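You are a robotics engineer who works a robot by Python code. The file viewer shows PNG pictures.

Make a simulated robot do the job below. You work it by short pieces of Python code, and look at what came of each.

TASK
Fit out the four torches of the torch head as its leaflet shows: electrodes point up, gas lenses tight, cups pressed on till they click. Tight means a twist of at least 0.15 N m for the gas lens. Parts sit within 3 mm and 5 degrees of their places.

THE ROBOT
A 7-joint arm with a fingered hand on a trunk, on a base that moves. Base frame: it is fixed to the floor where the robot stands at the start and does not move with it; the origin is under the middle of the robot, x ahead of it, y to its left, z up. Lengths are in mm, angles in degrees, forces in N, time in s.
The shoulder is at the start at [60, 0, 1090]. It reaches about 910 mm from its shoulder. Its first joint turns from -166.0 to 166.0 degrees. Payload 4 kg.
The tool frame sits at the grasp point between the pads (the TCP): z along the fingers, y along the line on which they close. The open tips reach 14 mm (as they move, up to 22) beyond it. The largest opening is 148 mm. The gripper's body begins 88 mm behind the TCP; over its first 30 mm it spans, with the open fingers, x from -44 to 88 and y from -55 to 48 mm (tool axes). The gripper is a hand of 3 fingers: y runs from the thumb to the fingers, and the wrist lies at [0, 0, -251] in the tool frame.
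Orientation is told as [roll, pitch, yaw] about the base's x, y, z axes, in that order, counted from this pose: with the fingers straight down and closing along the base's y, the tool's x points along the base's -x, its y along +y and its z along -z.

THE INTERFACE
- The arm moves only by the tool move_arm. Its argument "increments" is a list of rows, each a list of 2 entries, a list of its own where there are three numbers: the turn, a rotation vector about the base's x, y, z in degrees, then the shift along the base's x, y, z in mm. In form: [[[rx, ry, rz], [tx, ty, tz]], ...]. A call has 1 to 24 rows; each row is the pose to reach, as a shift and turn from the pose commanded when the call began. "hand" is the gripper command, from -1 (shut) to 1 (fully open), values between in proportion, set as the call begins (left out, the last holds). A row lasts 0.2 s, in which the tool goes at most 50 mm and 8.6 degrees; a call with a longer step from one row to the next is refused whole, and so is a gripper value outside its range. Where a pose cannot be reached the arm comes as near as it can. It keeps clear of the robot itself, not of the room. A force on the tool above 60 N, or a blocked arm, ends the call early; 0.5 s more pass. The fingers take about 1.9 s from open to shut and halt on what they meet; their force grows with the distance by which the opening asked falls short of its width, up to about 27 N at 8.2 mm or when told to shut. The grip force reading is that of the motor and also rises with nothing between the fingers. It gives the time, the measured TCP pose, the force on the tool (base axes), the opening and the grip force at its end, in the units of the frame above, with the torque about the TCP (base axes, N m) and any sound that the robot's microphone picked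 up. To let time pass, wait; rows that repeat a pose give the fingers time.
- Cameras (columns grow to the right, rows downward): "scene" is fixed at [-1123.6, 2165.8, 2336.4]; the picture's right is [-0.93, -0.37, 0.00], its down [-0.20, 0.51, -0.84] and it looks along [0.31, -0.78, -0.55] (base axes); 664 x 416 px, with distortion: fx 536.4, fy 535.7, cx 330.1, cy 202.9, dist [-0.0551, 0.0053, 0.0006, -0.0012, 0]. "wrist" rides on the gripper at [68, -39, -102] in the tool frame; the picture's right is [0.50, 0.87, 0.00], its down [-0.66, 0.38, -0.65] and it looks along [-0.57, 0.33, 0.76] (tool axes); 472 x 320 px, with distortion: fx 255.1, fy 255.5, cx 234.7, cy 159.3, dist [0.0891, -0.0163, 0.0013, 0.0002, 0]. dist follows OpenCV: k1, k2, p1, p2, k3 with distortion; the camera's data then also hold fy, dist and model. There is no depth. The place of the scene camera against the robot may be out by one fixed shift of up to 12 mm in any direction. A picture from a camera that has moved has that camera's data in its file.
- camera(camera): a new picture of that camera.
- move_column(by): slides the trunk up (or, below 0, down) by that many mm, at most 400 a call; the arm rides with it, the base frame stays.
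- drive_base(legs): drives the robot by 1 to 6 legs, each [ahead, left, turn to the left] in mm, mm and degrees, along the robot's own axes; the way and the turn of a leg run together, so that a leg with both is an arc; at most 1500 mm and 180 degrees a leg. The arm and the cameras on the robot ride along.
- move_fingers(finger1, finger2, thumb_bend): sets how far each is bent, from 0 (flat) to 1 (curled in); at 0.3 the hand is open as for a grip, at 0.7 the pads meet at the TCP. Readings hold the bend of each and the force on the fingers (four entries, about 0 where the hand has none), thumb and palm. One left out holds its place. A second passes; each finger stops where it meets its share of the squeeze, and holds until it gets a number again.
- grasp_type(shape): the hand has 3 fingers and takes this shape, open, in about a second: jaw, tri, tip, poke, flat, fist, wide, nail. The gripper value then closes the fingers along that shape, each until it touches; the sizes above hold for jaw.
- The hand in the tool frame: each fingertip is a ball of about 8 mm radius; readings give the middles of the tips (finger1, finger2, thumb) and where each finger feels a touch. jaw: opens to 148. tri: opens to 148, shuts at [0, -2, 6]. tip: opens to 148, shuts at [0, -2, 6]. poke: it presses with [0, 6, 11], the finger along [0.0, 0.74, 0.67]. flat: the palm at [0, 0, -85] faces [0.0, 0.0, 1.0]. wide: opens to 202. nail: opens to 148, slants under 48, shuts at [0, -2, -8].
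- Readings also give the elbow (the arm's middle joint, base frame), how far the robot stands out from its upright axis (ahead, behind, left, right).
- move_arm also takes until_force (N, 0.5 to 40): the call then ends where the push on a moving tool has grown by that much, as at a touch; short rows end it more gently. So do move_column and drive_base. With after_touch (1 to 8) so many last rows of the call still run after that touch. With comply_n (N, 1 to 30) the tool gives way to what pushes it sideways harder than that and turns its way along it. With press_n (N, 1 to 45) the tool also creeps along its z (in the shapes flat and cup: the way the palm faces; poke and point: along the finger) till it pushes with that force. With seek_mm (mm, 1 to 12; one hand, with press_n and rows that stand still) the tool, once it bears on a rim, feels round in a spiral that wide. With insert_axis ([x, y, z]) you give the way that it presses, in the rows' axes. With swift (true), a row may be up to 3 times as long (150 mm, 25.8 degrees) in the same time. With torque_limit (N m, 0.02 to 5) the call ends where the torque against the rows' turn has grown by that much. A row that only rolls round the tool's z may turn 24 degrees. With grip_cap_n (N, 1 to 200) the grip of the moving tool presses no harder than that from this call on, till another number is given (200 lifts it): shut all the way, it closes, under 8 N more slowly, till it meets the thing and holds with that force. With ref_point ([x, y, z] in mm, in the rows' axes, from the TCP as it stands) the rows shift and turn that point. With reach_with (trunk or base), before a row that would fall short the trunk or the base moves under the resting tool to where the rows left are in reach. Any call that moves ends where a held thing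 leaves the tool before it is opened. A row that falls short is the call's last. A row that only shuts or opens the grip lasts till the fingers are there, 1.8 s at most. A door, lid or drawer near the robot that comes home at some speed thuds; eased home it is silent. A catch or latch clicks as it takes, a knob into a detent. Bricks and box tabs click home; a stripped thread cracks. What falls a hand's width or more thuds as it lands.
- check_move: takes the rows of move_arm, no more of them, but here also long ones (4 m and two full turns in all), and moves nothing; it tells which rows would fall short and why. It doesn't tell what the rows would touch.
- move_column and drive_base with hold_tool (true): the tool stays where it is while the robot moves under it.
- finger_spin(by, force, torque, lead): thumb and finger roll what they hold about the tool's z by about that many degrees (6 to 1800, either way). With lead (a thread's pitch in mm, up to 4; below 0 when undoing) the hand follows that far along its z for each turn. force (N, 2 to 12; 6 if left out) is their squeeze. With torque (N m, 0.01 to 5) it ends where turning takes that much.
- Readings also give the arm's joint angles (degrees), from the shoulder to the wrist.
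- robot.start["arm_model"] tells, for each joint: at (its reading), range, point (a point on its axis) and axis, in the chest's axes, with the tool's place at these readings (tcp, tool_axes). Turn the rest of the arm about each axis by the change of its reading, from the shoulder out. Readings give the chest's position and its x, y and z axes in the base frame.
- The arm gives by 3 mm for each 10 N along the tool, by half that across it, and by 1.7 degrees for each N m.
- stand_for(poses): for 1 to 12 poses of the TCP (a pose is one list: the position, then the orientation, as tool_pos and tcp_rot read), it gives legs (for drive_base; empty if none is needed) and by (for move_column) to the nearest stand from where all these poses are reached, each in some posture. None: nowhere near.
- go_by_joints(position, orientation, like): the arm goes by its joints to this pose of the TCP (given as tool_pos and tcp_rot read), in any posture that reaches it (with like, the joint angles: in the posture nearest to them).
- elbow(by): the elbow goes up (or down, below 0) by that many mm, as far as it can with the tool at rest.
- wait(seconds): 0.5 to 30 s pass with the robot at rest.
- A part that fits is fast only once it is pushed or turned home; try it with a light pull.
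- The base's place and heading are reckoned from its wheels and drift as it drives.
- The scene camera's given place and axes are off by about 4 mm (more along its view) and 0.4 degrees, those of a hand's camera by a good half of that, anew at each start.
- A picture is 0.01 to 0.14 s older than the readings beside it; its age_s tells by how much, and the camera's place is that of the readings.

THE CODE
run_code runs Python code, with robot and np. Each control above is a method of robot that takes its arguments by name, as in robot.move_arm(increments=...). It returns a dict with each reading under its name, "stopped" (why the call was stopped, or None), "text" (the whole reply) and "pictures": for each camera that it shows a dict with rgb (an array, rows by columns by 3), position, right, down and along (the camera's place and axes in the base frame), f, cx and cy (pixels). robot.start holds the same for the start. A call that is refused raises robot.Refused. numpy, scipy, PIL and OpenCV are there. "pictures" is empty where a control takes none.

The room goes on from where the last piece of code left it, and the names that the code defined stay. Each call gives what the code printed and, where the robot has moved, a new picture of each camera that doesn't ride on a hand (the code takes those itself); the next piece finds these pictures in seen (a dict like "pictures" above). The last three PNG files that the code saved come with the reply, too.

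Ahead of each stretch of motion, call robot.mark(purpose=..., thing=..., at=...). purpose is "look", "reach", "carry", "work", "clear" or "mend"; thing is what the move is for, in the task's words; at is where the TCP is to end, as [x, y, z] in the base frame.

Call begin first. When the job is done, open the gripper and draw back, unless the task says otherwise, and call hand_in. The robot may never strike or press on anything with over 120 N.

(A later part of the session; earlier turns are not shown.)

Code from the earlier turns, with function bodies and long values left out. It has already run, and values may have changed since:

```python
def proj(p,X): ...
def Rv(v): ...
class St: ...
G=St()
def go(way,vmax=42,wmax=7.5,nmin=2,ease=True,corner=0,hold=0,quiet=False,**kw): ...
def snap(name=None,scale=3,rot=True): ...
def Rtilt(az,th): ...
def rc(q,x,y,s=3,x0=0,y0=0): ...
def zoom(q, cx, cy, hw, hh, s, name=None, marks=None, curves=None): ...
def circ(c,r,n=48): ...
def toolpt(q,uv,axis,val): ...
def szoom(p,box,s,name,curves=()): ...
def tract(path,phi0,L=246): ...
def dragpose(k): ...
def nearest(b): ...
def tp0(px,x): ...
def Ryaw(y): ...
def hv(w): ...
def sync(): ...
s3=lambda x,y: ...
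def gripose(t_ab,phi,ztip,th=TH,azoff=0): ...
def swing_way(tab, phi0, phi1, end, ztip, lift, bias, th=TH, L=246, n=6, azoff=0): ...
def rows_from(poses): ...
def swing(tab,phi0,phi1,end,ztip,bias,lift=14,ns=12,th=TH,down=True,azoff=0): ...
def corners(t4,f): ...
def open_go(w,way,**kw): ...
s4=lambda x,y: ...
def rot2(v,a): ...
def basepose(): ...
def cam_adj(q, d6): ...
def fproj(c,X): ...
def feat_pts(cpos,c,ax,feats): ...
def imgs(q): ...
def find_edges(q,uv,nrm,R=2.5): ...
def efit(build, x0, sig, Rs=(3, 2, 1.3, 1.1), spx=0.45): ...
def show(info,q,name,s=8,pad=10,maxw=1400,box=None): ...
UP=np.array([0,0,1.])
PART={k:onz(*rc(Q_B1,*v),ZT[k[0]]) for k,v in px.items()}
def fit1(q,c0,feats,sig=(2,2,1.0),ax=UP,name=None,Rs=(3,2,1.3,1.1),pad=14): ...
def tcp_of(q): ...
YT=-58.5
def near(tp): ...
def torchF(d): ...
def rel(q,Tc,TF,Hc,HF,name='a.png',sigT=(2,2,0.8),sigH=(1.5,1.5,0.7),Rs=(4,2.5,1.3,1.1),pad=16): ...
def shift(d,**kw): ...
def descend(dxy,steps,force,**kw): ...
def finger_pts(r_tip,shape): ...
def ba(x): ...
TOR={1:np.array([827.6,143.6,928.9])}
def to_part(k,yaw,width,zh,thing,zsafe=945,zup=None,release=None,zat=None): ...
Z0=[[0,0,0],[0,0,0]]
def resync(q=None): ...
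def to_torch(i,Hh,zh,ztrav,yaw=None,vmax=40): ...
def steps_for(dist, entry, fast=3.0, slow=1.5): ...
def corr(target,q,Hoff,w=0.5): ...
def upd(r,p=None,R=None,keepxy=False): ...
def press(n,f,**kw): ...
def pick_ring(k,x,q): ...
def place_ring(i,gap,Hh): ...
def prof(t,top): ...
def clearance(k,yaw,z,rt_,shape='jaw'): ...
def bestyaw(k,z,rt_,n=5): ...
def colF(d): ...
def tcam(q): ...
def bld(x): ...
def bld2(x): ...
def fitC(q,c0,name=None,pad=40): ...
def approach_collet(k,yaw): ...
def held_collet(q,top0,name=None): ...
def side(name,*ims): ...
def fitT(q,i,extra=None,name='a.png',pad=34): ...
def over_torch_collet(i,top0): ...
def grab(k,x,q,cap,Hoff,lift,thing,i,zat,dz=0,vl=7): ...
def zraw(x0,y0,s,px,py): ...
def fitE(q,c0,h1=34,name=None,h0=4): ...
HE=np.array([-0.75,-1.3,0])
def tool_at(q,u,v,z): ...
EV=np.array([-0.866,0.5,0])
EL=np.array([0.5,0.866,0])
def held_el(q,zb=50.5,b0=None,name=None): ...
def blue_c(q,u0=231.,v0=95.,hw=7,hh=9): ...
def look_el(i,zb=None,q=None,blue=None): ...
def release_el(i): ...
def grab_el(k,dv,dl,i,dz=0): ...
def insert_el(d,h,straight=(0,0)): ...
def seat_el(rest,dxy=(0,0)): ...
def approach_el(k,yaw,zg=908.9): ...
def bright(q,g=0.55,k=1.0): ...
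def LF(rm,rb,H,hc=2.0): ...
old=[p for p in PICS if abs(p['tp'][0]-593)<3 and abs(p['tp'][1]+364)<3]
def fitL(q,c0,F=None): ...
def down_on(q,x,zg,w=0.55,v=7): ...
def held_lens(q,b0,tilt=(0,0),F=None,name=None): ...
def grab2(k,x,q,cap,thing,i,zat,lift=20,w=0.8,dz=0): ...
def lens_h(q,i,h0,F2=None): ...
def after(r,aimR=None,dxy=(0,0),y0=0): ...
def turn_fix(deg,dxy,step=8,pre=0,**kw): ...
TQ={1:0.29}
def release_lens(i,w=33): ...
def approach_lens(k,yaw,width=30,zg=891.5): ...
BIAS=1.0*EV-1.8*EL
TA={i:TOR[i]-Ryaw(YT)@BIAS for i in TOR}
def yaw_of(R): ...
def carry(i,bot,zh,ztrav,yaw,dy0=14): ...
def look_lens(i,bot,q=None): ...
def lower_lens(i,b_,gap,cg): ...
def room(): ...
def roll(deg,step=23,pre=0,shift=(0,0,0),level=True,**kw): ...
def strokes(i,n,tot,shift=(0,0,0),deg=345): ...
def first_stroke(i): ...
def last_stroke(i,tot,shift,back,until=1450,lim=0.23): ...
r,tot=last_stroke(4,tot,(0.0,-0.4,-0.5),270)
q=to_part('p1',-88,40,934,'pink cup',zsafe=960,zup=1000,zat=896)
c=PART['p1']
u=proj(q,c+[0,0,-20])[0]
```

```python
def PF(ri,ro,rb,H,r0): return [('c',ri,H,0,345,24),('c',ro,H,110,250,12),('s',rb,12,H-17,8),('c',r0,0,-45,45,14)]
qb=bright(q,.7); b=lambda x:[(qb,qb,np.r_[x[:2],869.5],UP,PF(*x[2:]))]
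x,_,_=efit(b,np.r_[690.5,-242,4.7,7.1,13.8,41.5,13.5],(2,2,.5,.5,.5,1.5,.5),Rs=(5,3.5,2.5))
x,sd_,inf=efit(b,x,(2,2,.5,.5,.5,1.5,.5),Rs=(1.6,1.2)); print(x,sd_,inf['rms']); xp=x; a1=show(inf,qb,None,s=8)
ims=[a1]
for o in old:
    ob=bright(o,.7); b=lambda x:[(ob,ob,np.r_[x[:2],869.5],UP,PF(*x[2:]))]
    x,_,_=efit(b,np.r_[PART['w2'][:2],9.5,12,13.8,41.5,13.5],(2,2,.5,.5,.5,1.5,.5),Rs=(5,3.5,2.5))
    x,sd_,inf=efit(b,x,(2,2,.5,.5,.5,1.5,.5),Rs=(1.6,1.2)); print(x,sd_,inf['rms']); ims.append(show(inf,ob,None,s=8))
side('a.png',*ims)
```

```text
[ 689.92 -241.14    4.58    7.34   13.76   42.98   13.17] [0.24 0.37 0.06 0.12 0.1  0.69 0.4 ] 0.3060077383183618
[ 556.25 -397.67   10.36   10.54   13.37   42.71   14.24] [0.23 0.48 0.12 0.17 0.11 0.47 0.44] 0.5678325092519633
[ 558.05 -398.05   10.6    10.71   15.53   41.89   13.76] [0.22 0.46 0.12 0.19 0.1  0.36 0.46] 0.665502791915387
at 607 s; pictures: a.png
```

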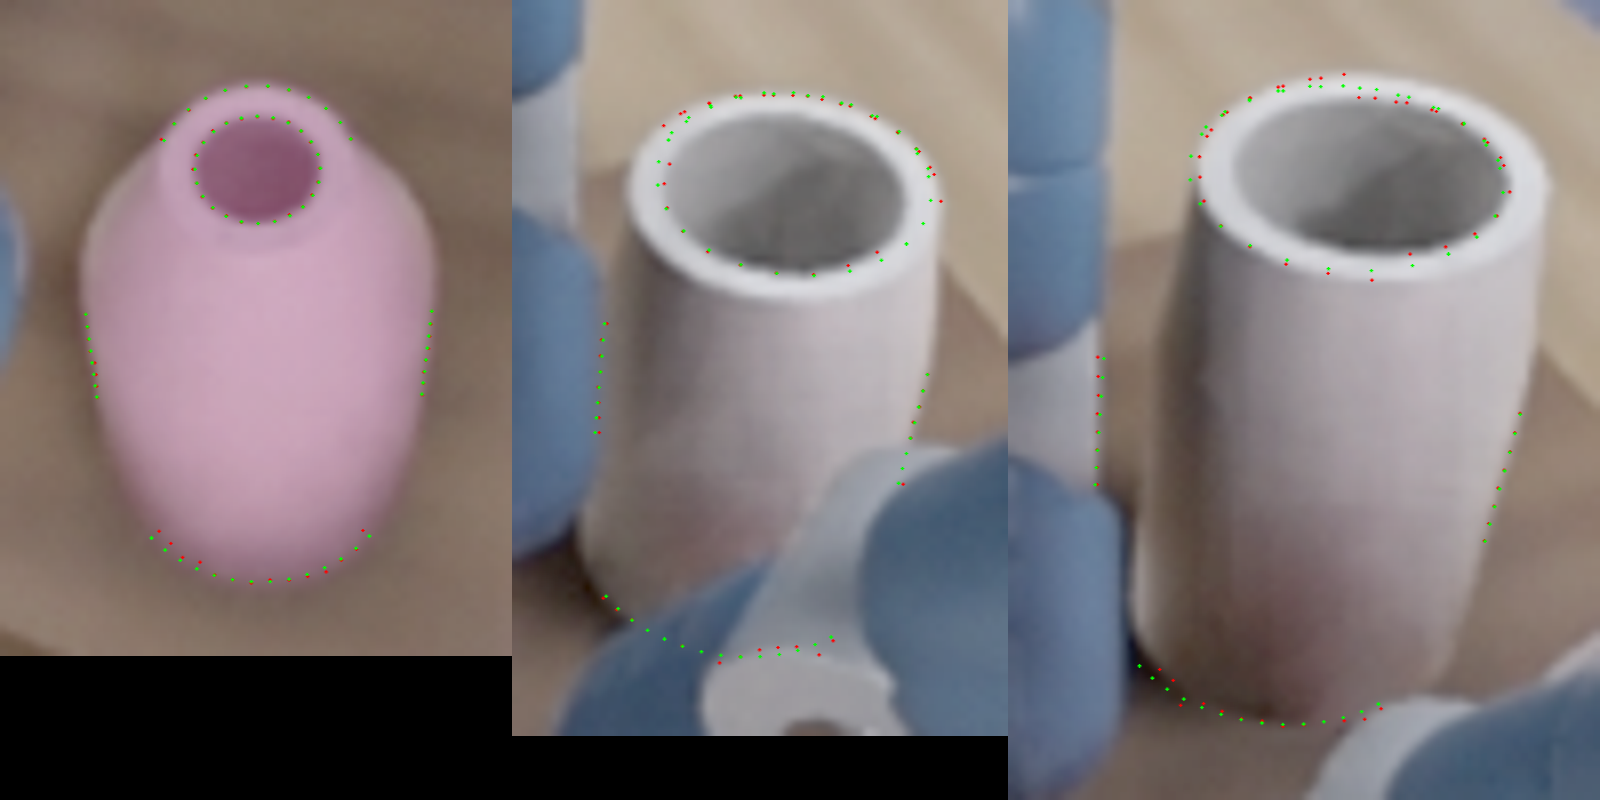

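```python
CH=42.3
CUP={'p':(4.6,7.3),'w':(9.1,11.6)}
def CUPF(t,held=False):
    ri,ro=CUP[t]; F=[('c',ri,CH,0,345,24),('c',ro,CH,110,250,12)]
    if t=='w': F+=[('c',ro,CH,-60,60,8)]
    return F+([('c',13.6,0,-32,32,12)] if held else [('s',13.76,12,CH-17,8),('c',13.6,0,-45,45,14)])
def fitCup(q,t,c0):
    qb=bright(q,.7); F=CUPF(t); best=None; tc,Rq=tcp_of(q)
    for o in [(0,0),(2.5,0),(-2.5,0),(0,2.5),(0,-2.5)]:
        b=lambda x:[(qb,qb,x,UP,F)]
        x,_,_=efit(b,np.r_[np.array(c0[:2])+o,869.5],(3,3,.4),Rs=(4,2.5))
        x,sd_,inf=efit(b,x,(1.5,1.5,.4),Rs=(1.6,1.2)); d=np.concatenate([a[0] for a in inf['raw']]); w=np.concatenate([a[1] for a in inf['raw']]); s=(w*np.exp(-(d/0.5)**2)).sum()
        if best is None or s>best[0]: best=(s,x,inf)
    s,x,inf=best; h=Rq.T@(x-tc)
    print('cup',x,round(inf['rms'],2),round(s,1),'view/lat off',round(h@EV,2),round(h@EL+1.5,2),'z',round(h[2],1)); return x,show(inf,qb,None,s=6,pad=26)
def down2(q,x,zg,v=8):
    tc,Rq=tcp_of(q); d=x-Rq@HE-(0.25*tc+0.15*G.mp+0.6*G.p); d[2]=zg-G.p[2]; print(d)
    r=go([(G.p+[d[0],d[1],-8],G.R),(G.p+d,G.R)],vmax=v,until_force=2.5); return snap()
x,a1=fitCup(q,'p',xp[:2]); q=down2(q,x,896); x,a2=fitCup(q,'p',x); side('a.png',a1,a2); print(G.p,G.mp,tcp_of(q)[0])
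```

```text
cup [ 690.11 -241.43  869.68] 0.32 56.6 view/lat off 3.89 1.98 z 67.4
[  1.36  -1.47 -38.  ]
{'time': 608.9, 'stopped': None, 'tool_pos': [692.4, -238.5, 897.3], 'tcp_rot': [0.1, 0.3, -87.7], 'contact_force': [0.7, 0.0, 0.2], 'moment': [0.0, -0.01, -0.01], 'grip_width': 40.1, 'finger_force': 0.0}
    joints allow a turn about the tool's z of: [240.0, -190.0]
cup [ 691.5  -239.28  869.86] 0.27 58.0 view/lat off 0.57 1.49 z 28.4
[ 692.45 -241.3   896.  ] [ 692.4 -238.5  897.3] [ 691.19 -238.93  898.31]
at 609 s; pictures: scene, a.png
```

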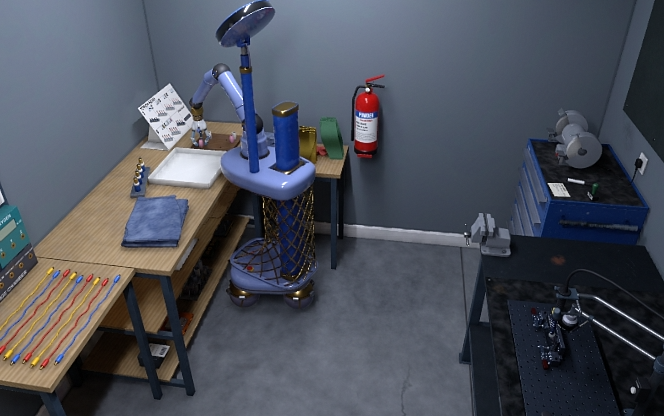

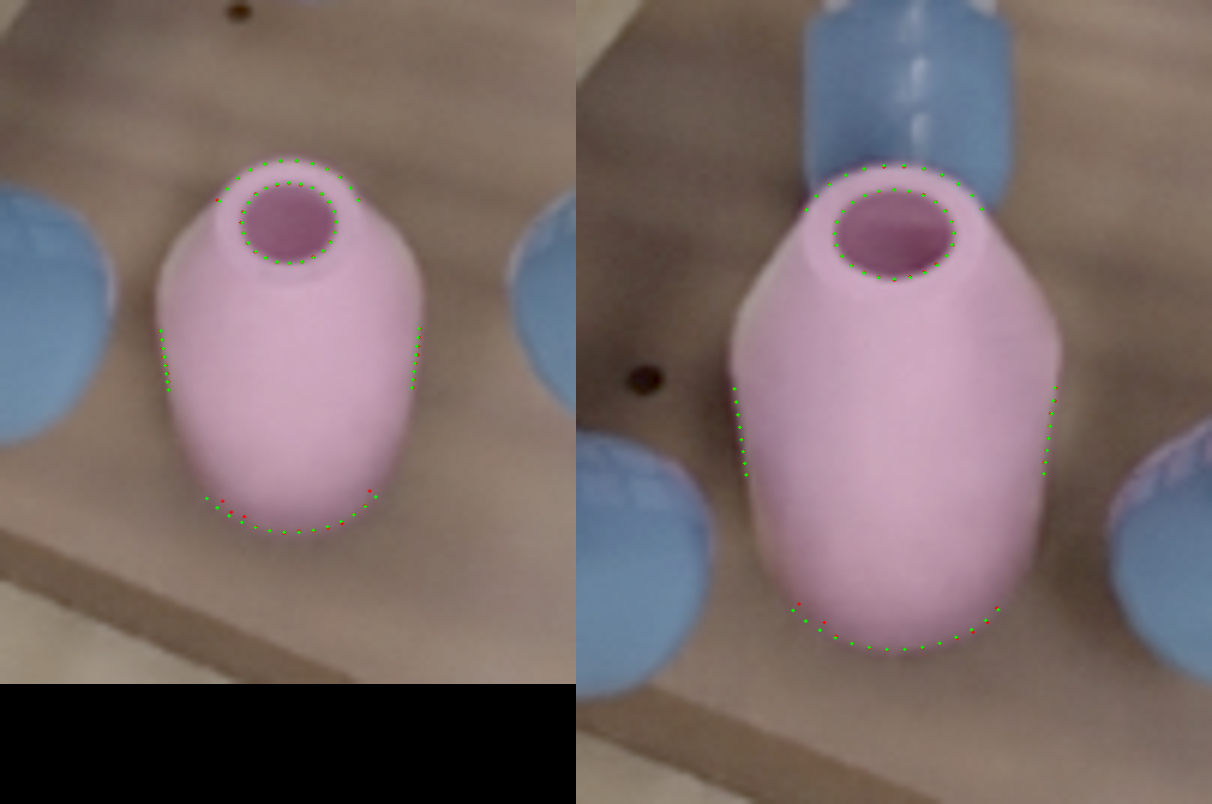

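```python
def held_cup(q,t,b0,name=None):
    qb=bright(q,.7); F=CUPF(t,True)
    b=lambda x:[(qb,tcam(q),x[:3],np.array([x[3],x[4],-1.]),F)]
    x,_,_=efit(b,np.r_[b0,0,0],(1.5,1.5,.3,.025,.025),Rs=(4,3,2))
    x[2]=b0[2]
    x,sd_,inf=efit(b,x,(1.5,1.5,.3,.025,.025),Rs=(1.5,1.2))
    ax=np.array([x[3],x[4],-1.]); top=x[:3]+CH*ax/np.linalg.norm(ax)
    print('held bot',x[:3],'v/l',round(x[:3]@EV,2),round(x[:3]@EL,2),'top v/l',round(top@EV,2),round(top@EL,2),'tilt v/l',round(np.degrees(ax@EV),1),round(np.degrees(ax@EL),1),round(inf['rms'],2)); return x[:3],top,show(inf,qb,name,s=6,pad=30)
def look_cup(i,t,bot,q=None):
    q=q or snap(); b,tp,a1=held_cup(q,t,bot); TOR0=TOR[i].copy(); TOR[i]=TA[i]+G.R@BIAS; Tn=fitT(q,i,extra=[],name=None,pad=50); Tc=TOR[i]; TOR[i]=TOR0; side('a.png',a1,G.im)
    tc,Rq=tcp_of(q); gap=Tn-tc-Rq@b; cg=Tc-G.p-G.R@b; gt=Rq.T@gap
    print('gap',gap,'v/l',round(gt@EV,2),round(gt@EL,2),'cmd gap',cg,'z cam/tool/cmd',round(tc[2],1),G.mp[2],G.p[2]); return q,np.r_[b[:2],bot[2]],gap,cg,Tn
TA[1]=np.array([828.1,145.3,929.2]); TA[2]=np.array([790.8,205.8,929.2]); TA[3]=np.array([752.6,267.0,929.2]); TA[4]=np.array([714.1,328.8,929.2])
q,zb=grab2('p1',x,q,7.5,'pink cup',4,946,dz=-1.3); print(zb)
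bot,top,a1=held_cup(q,'p',np.r_[HE[:2],zb+0.5],name='b.png'); bot[2]=zb+0.5
if G.last['grip_width']>18:
    q=carry(4,bot,968+bot[2]+6.5,1010,YT,dy0=5)
    q,b_,gap,cg,Tn=look_cup(4,'p',bot,q)
```

```text
{'time': 610.0, 'stopped': None, 'tool_pos': [692.9, -239.7, 896.3], 'tcp_rot': [0.1, 0.3, -87.7], 'contact_force': [0.7, 0.0, -0.7], 'moment': [0.01, -0.02, 0.03], 'grip_width': 22.0, 'finger_force': 7.5}
    mean force: [-0.21, -0.43, 0.25]
    touch: [[10.3, 6.9, 5.5], [-11.9, 7.8, 5.5], [-0.4, -12.2, 6.3]]
    joints allow a turn about the tool's z of: [240.0, -190.0]
[1.8, 1.6, 0.1, 0.0, 2.0, 0.1] [[16.8, 10.2, 6.2], [-19.3, 10.8, 5.8], [0.0, -19.1, 7.2]]
[-0.3, -0.1, 0.3] 23.0 [6.4, 6.0, 0.1, 0.0, 6.3, 0.0] None
27.192153613058395
held bot [-1.5  -0.04 27.35] v/l 1.28 -0.78 top v/l 2.08 -1.11 tilt v/l 1.1 -0.4 0.19
{'time': 615.0, 'stopped': None, 'tool_pos': [715.1, 329.6, 999.7], 'tcp_rot': [-0.1, -0.1, -58.5], 'contact_force': [0.0, 0.4, -0.1], 'moment': [0.0, 0.0, 0.04], 'grip_width': 23.6, 'finger_force': 5.1}
    touch: [[10.5, 8.7, 5.3], [-12.6, 9.0, 5.0], [0.1, -11.7, 4.9]]
    joints allow a turn about the tool's z of: [170.0, -200.0]
[5.6, 5.4, 0.1, 0.1, 4.2, 0.0]
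held bot [-1.88  0.19 27.41] v/l 1.73 -0.78 top v/l 2.69 -0.13 tilt v/l 1.3 0.9 0.19
torch [711.94 327.33 929.18] 0.18
gap [ -2.89   0.   -42.69] v/l -2.59 -1.27 cmd gap [ -0.4    0.21 -45.58] z cam/tool/cmd 999.3 999.7 1002.1921536130584
at 615 s; pictures: scene, b.png, a.png
```

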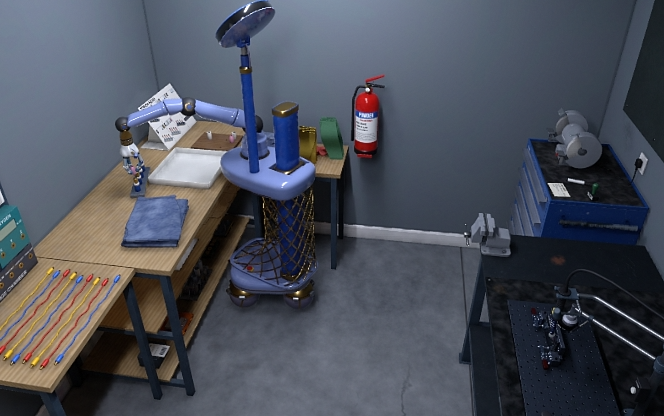

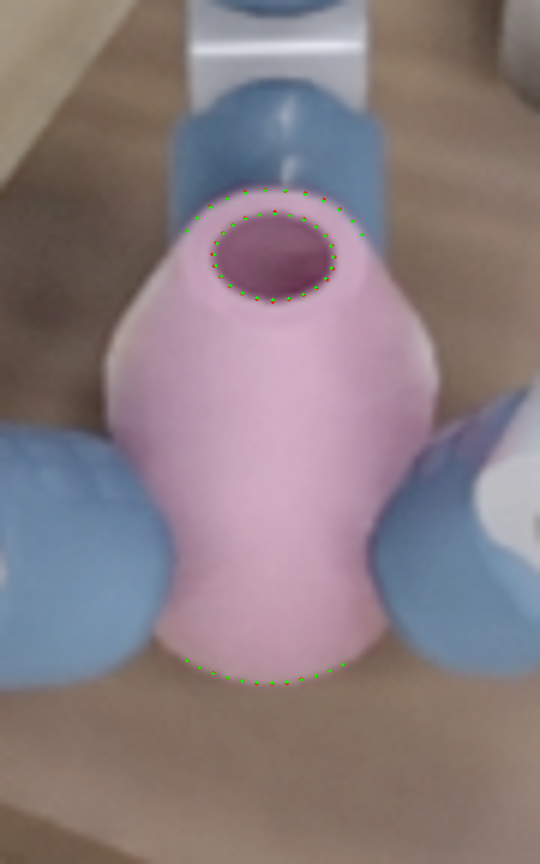

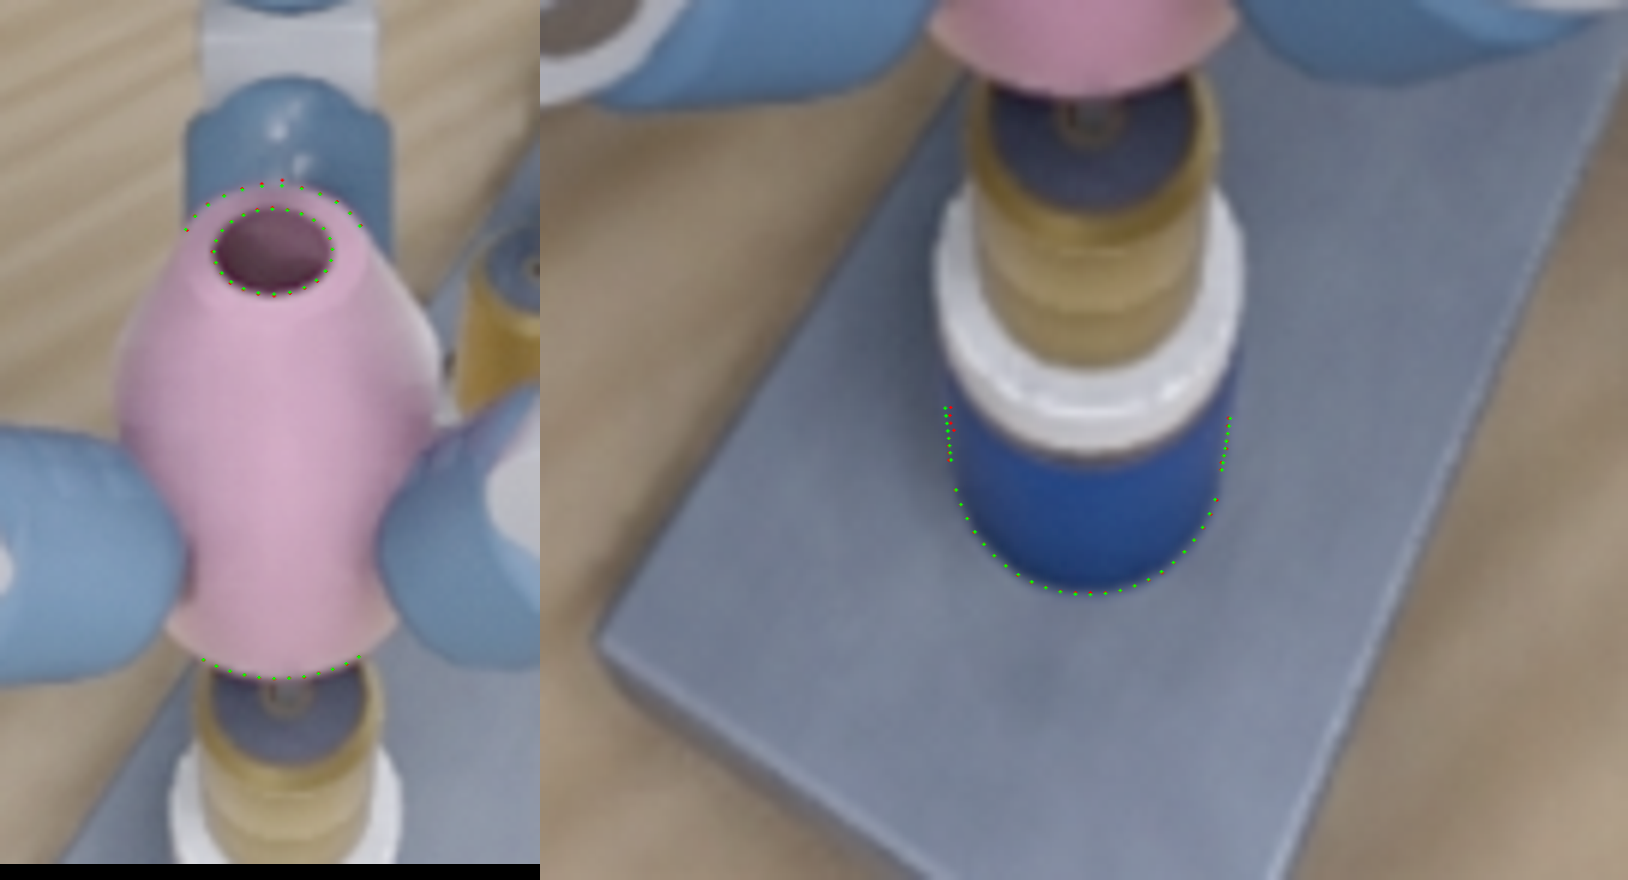

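```python
def lower_cup(i,t,b_,gap,cg):
    d=0.55*gap+0.45*cg; h=-gap[2]-21.5
    n=int(np.ceil((h-3.5)/4.5)); r=descend(d[:2],[2]+[(h-3.5)/n]*n+[1.5],2.5)
    q,b_,gap,cg,Tn=look_cup(i,t,b_)
    if r['stopped'] or np.linalg.norm(gap[:2])>2.2: return r,b_,gap,cg
    h=-gap[2]+9.7   # to the ring top
    r=descend(0.75*gap[:2],[1.0,1.5,1.5,1.8,2.2]+[(h-8-8)/5]*5+[2,1.6]+[1.3]*7,4.0)
    q,b_,gap,cg,Tn=look_cup(i,t,b_); return r,b_,gap,cg
r,b_,gap,cg=lower_cup(4,'p',b_,gap,cg)
```

```text
{'time': 616.7, 'stopped': None, 'tool_pos': [712.9, 327.4, 980.8], 'tcp_rot': [0.0, 0.0, -58.4], 'contact_force': [0.4, 0.1, -0.2], 'moment': [-0.02, 0.0, 0.0], 'grip_width': 24.0, 'finger_force': 5.0}
    touch: [[10.3, 7.2, 4.2], [-12.8, 8.8, 5.0], [-0.1, -11.4, 5.9]]
    joints allow a turn about the tool's z of: [170.0, -200.0]
held bot [-2.13  0.07 27.47] v/l 1.88 -1.0 top v/l 2.81 0.0 tilt v/l 1.3 1.4 0.16
torch [711.85 326.97 928.99] 0.24
gap [ -0.03   0.01 -24.35] v/l -0.09 -0.03 cmd gap [  1.34   0.38 -24.33] z cam/tool/cmd 980.8 980.8 980.9995953436463
{'time': 621.0, 'stopped': "stopped in row 19: the force on the tool changed by as much as was asked; the commanded pose now lies on the row's line, as far along as the tool got", 'tool_pos': [712.4, 327.6, 945.7], 'tcp_rot': [0.0, 0.0, -58.4], 'contact_force': [0.4, -0.7, 0.6], 'moment': [-0.01, -0.03, -0.01], 'grip_width': 23.4, 'finger_force': 7.7}
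    touch: [[10.6, 8.3, 5.7], [-13.4, 9.9, 5.0], [0.6, -10.5, 5.0]]
    joints allow a turn about the tool's z of: [170.0, -200.0]
    heard: snap
    stopped in row 19: the force on the tool changed by as much as was asked; the commanded pose now lies on the row's line, as far along as the tool got
held bot [-2.12  0.75 27.46] v/l 2.21 -0.41 top v/l 3.49 0.05 tilt v/l 1.7 0.6 0.23
torch [713.21 326.58 929.13] 0.21
gap [-0.27  0.24  9.58] v/l -0.34 0.09 cmd gap [ 0.78  0.01 10.96] z cam/tool/cmd 947.0 945.7 945.7
at 621 s; pictures: scene, a.png
```

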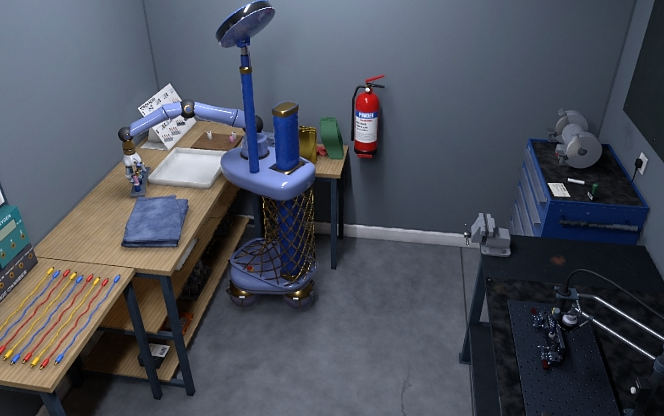

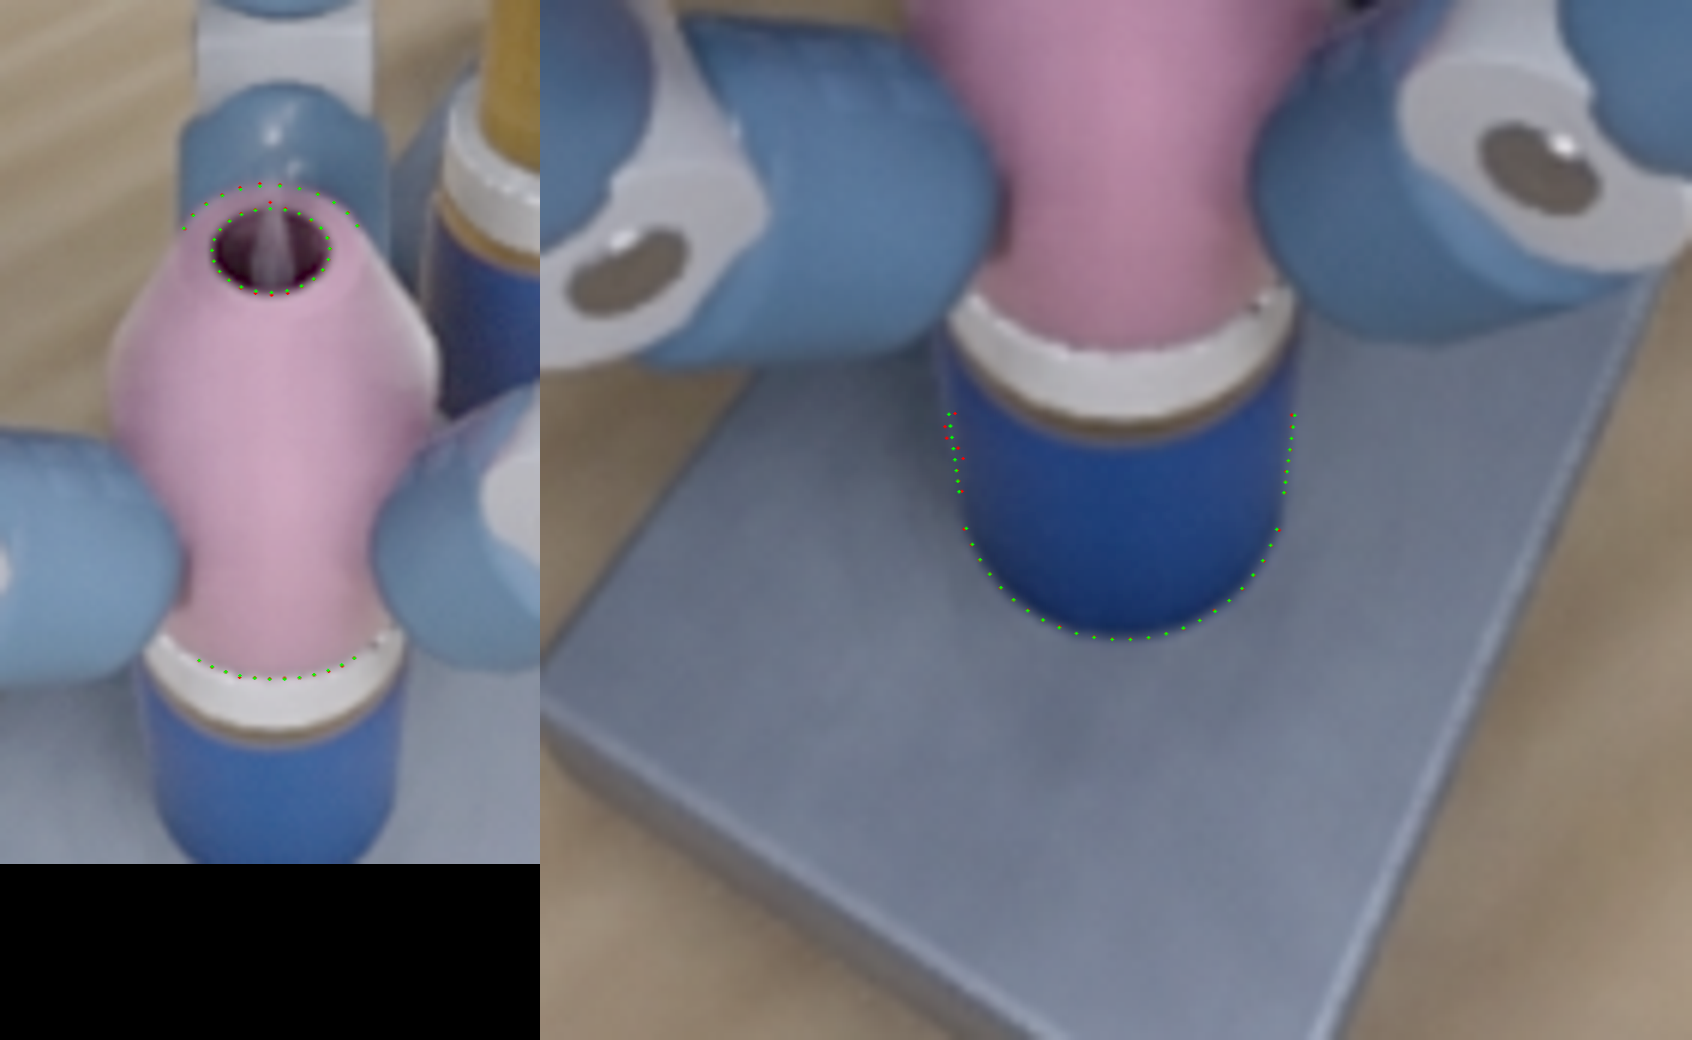

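```python
def seat_check(i,thing):
    robot.mark(purpose='work',thing=thing,at=[round(G.p[0]),round(G.p[1]),round(G.p[2])])
    z0=G.mp[2]
    r=robot.move_arm(increments=[Z0]*4,press_n=8); after(r,G.R); print('mean',r.get('mean force'))
    st=np.cumsum([1.2,0.9,0.6]+[0.45]*10)
    r=robot.move_arm(increments=[[[0,0,0],[0,0,round(float(z),2)]] for z in st],until_force=10.5); after(r,G.R)
    return r
robot.mark(purpose='work',thing='pink cup',at=[round(G.p[0]),round(G.p[1]),round(G.p[2])])
r=robot.move_arm(increments=[Z0]*5,press_n=8); after(r,G.R); print('mean',r.get('mean force'))
q=snap(); _=look_cup(4,'p',b_,q)
```

```text
t 622.3 pos [712.7, 327.0, 945.9] [0.2, -0.1, -58.4] F [0.1, -1.3, 7.4] M [-0.01, -0.04, -0.04] w 23.0 [8.4, 8.7, 0.0, 0.0, 6.3, 0.1] j7 16.9 None []
mean [0.32, -0.29, 6.19]
held bot [-2.45  1.13 27.28] v/l 2.68 -0.25 top v/l 4.61 0.07 tilt v/l 2.6 0.4 0.34
torch [712.87 326.46 929.34] 0.2
gap [-0.76  0.2  10.35] v/l -0.74 -0.16 cmd gap [ 0.3   0.1  10.58] z cam/tool/cmd 946.3 945.9 945.9
at 622 s; pictures: scene, a.png
```

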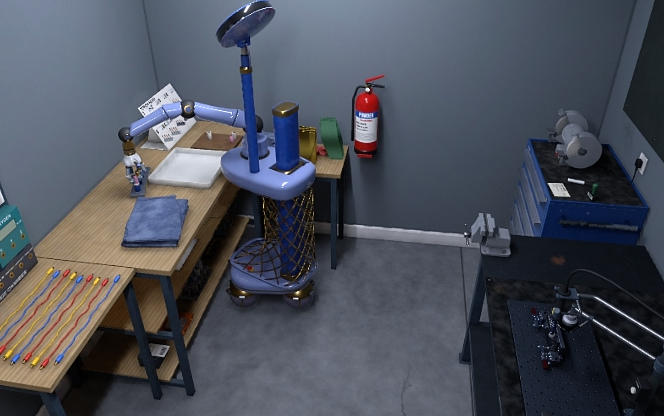

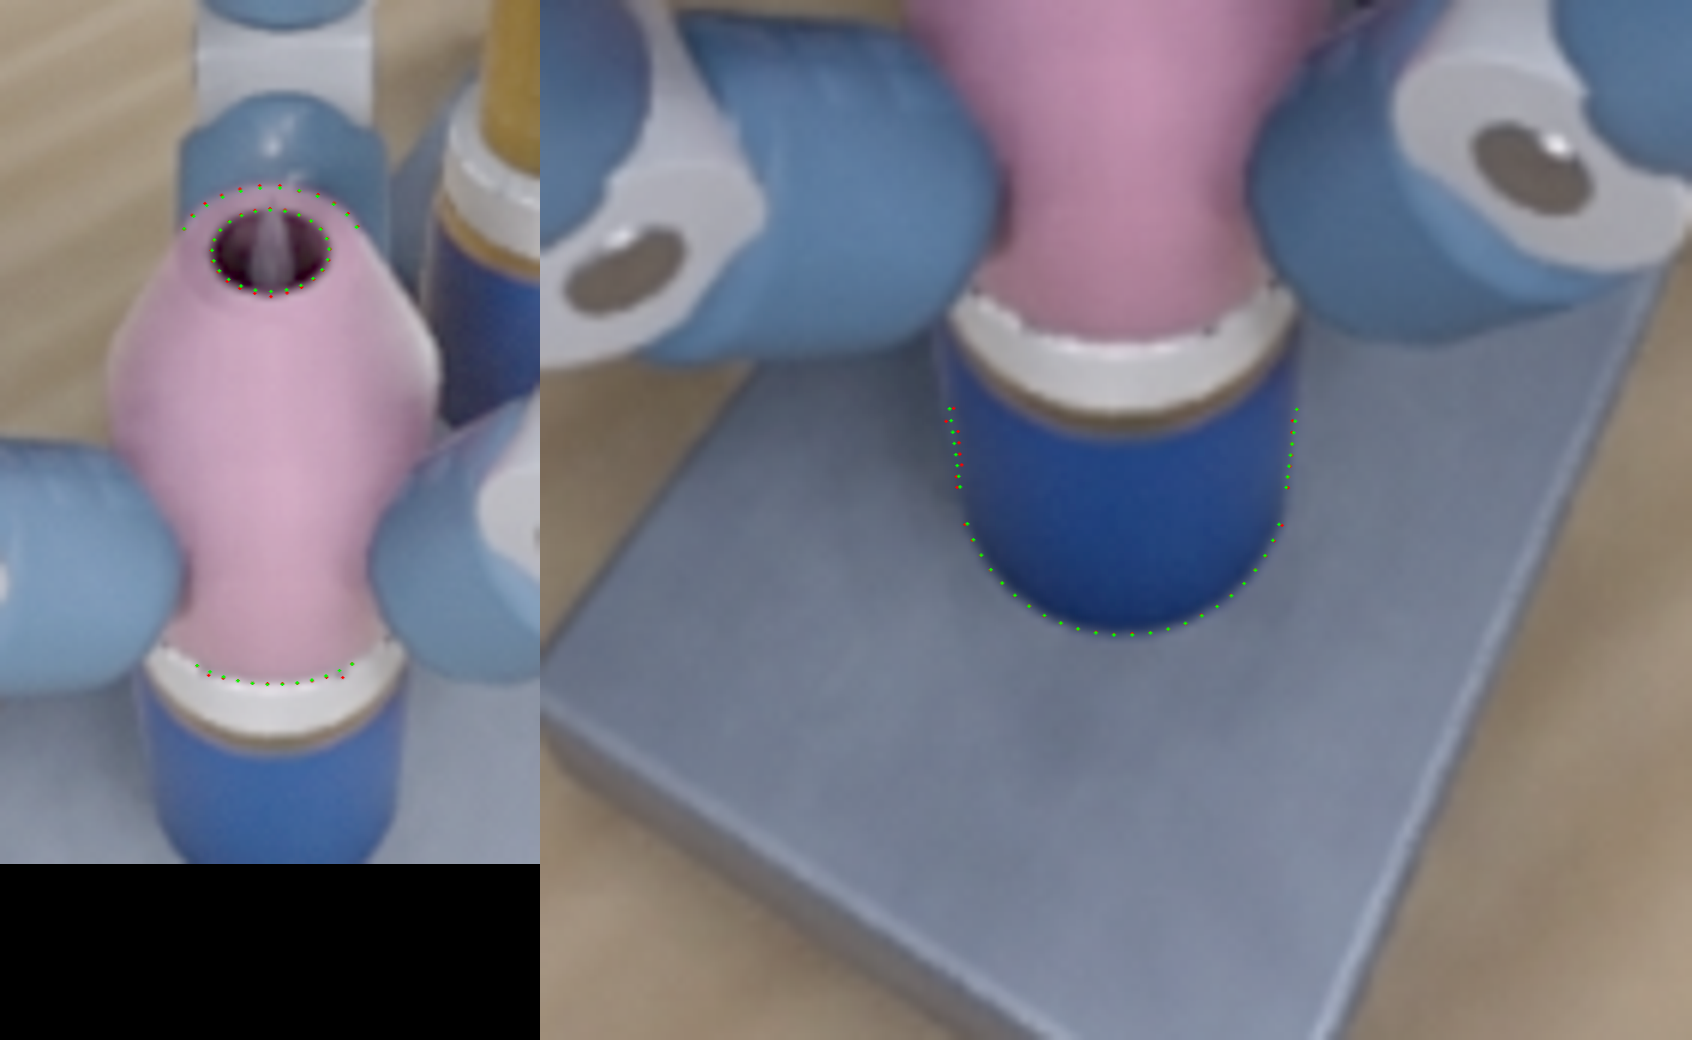

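```python
def pull(up):
    r=robot.move_arm(increments=[[[0,0,0],[0,0,round(float(z),2)]] for z in (0.45*up,0.8*up,up,up,up,up)]); after(r,G.R); print('mean',r.get('mean force')); return r
r=pull(3.3); q=snap(); _=look_cup(4,'p',b_,q)
```

```text
t 623.7 pos [712.1, 326.7, 945.9] [0.1, -0.1, -58.4] F [0.9, 0.6, 1.9] M [0.01, 0.0, -0.01] w 23.1 [5.6, 5.6, 0.1, 0.0, 2.5, 0.0] j7 16.8 None []
mean [1.33, 0.69, 1.69]
held bot [-1.89  1.18 27.35] v/l 2.23 0.08 top v/l 3.62 0.44 tilt v/l 1.9 0.5 0.21
torch [713.18 327.05 929.18] 0.2
gap [-0.2   0.01  9.11] v/l -0.16 -0.08 cmd gap [ 0.54 -0.41 10.65] z cam/tool/cmd 947.4 945.9 945.9
at 624 s; pictures: scene, a.png
```

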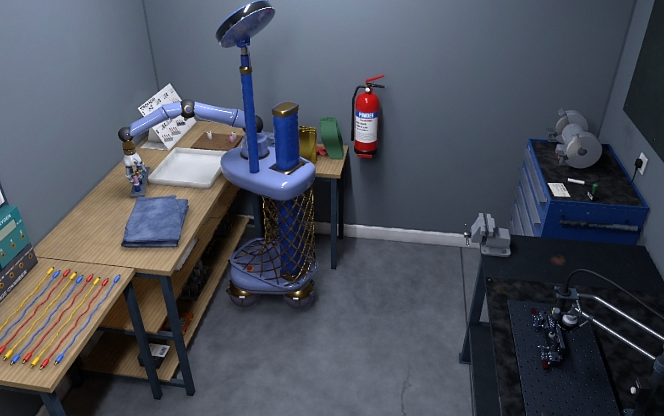

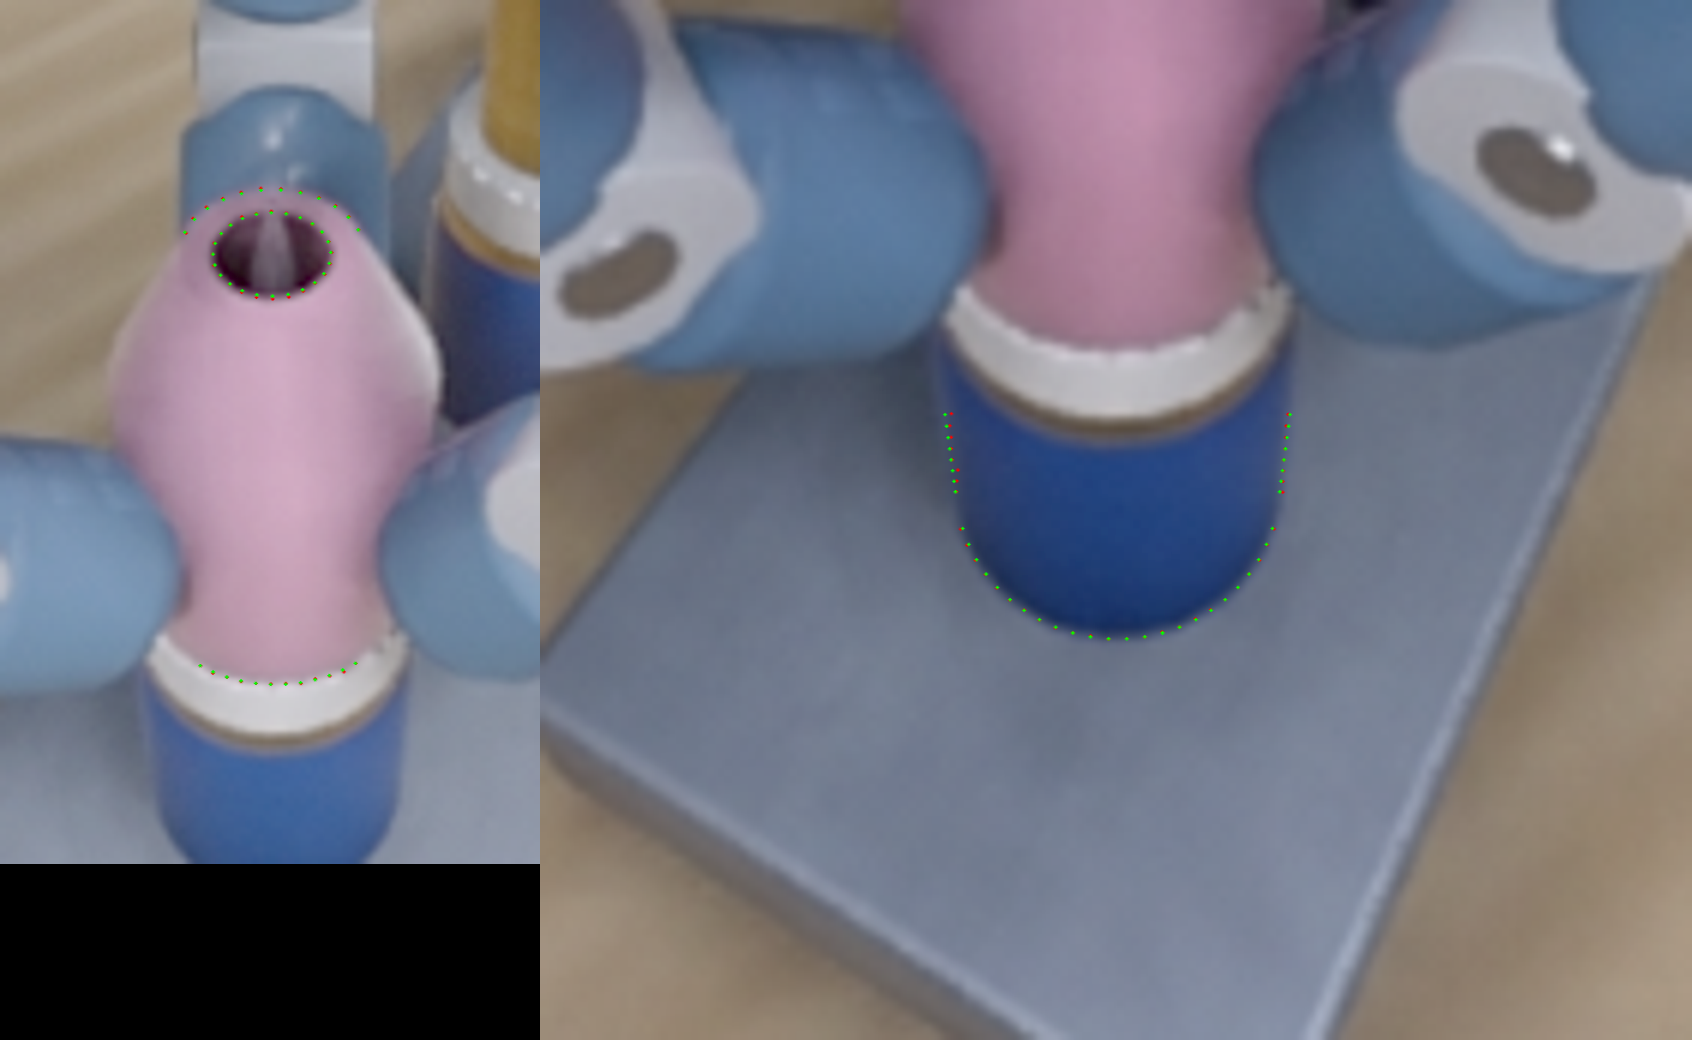

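```python
r=pull(2.6); q=snap(); _=look_cup(4,'p',b_,q)
```

```text
t 625.0 pos [712.3, 328.0, 947.5] [0.1, -0.1, -58.4] F [-0.4, -0.2, -1.6] M [0.01, 0.01, -0.01] w 22.8 [5.2, 5.7, 0.0, 0.1, 2.5, 0.0] j7 16.8 None []
mean [0.75, -0.09, -0.79]
held bot [-1.76  0.5  27.53] v/l 1.77 -0.45 top v/l 2.95 -0.04 tilt v/l 1.6 0.6 0.25
torch [712.87 326.88 929.05] 0.22
gap [-0.11  0.14  9.37] v/l -0.16 0.08 cmd gap [ 1.19 -0.16  9.23] z cam/tool/cmd 947.2 947.5 947.5
at 625 s; pictures: scene, a.png
```

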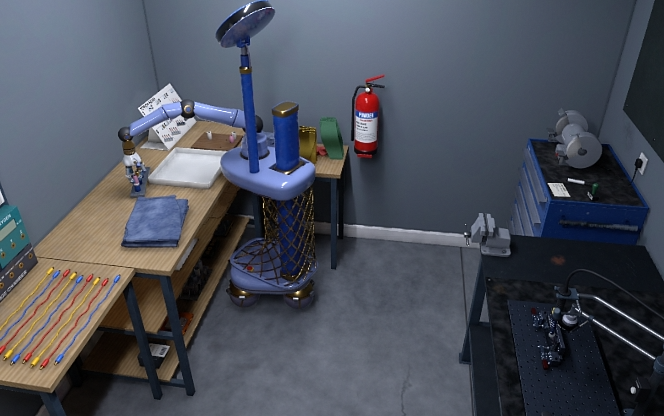

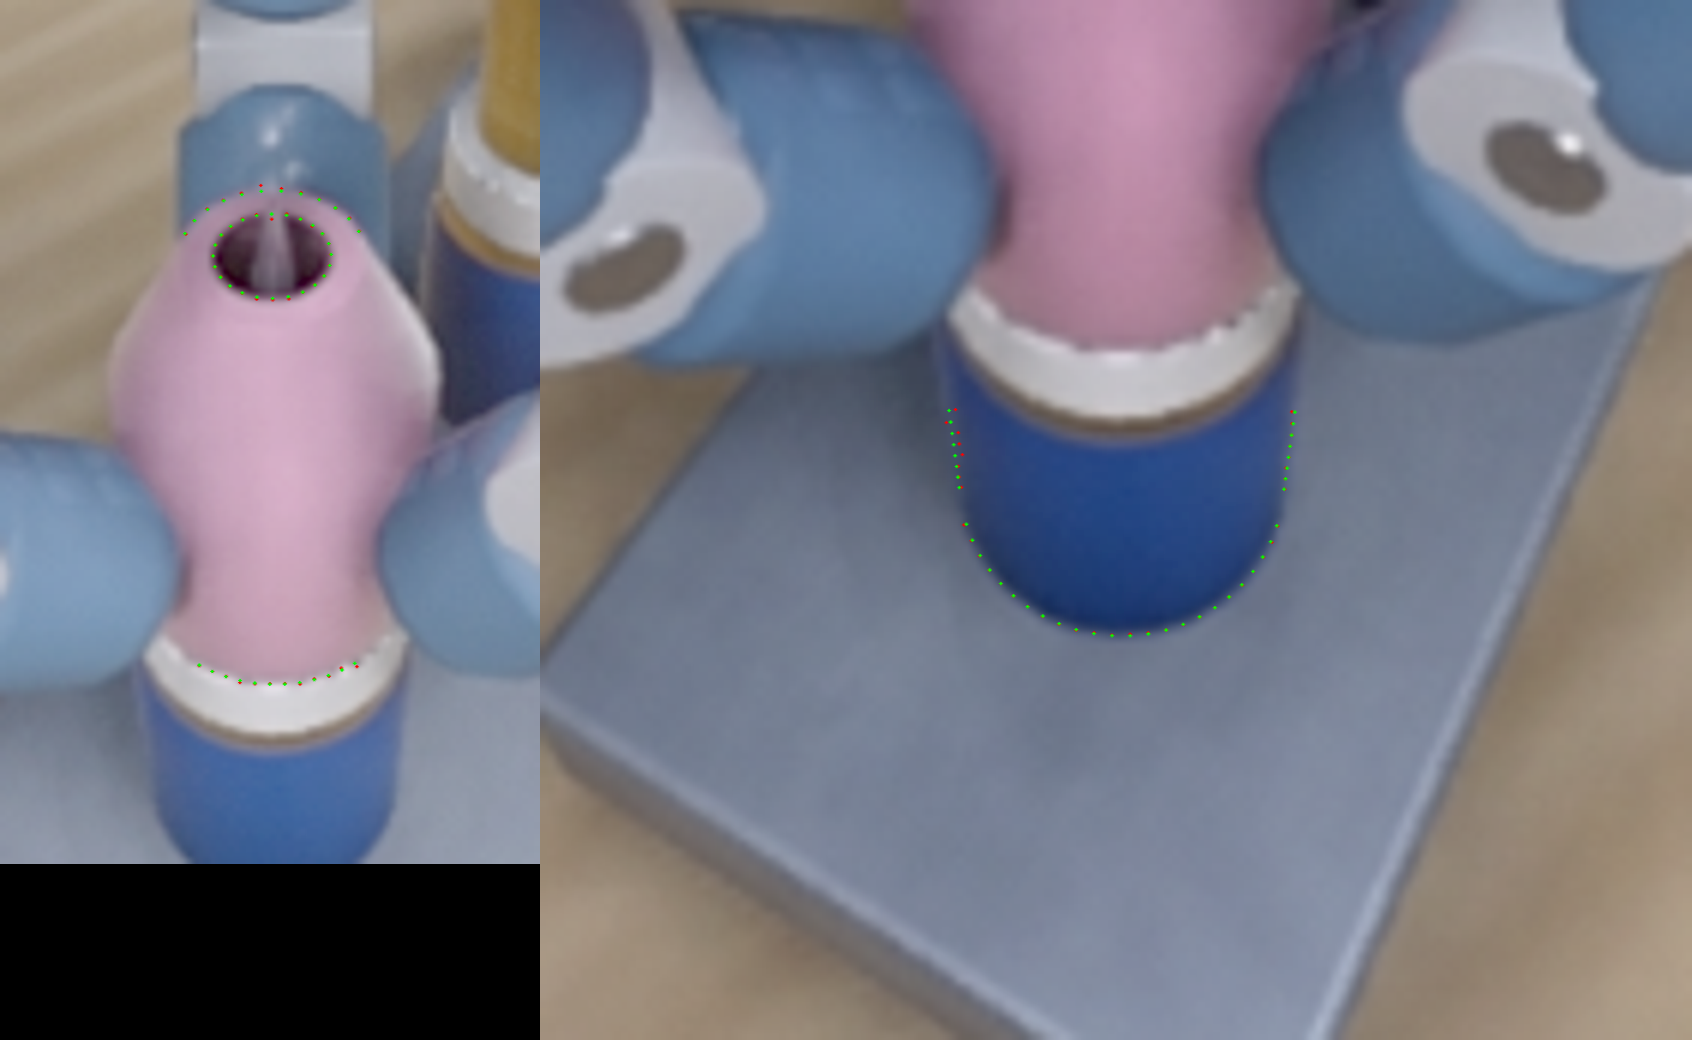

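```python
def pull_until(f,n=10,step=0.8):
    r=robot.move_arm(increments=[[[0,0,0],[0,0,round(step*(k+1),2)]] for k in range(n)],until_force=f); after(r,G.R); return r
r=pull_until(2.0,8); q=snap(); _=look_cup(4,'p',b_,q)
```

```text
t 626.1 pos [712.1, 328.0, 947.6] [0.1, -0.1, -58.4] F [0.0, -0.8, -2.3] M [0.01, 0.01, -0.01] w 23.3 [6.2, 6.7, 0.1, 0.0, 3.8, 0.1] j7 16.8 stopped in row 3: the force on the tool changed by as much as was asked; the commanded pose now lies on the row's line, as far along as the tool got []
held bot [-1.77  0.79 27.53] v/l 1.92 -0.2 top v/l 3.06 0.04 tilt v/l 1.5 0.3 0.24
torch [712.77 326.91 929.12] 0.2
gap [-0.24  0.03  9.45] v/l -0.22 -0.08 cmd gap [ 0.88 -0.29  9.13] z cam/tool/cmd 947.2 947.6 947.6
at 626 s; pictures: scene, a.png
```

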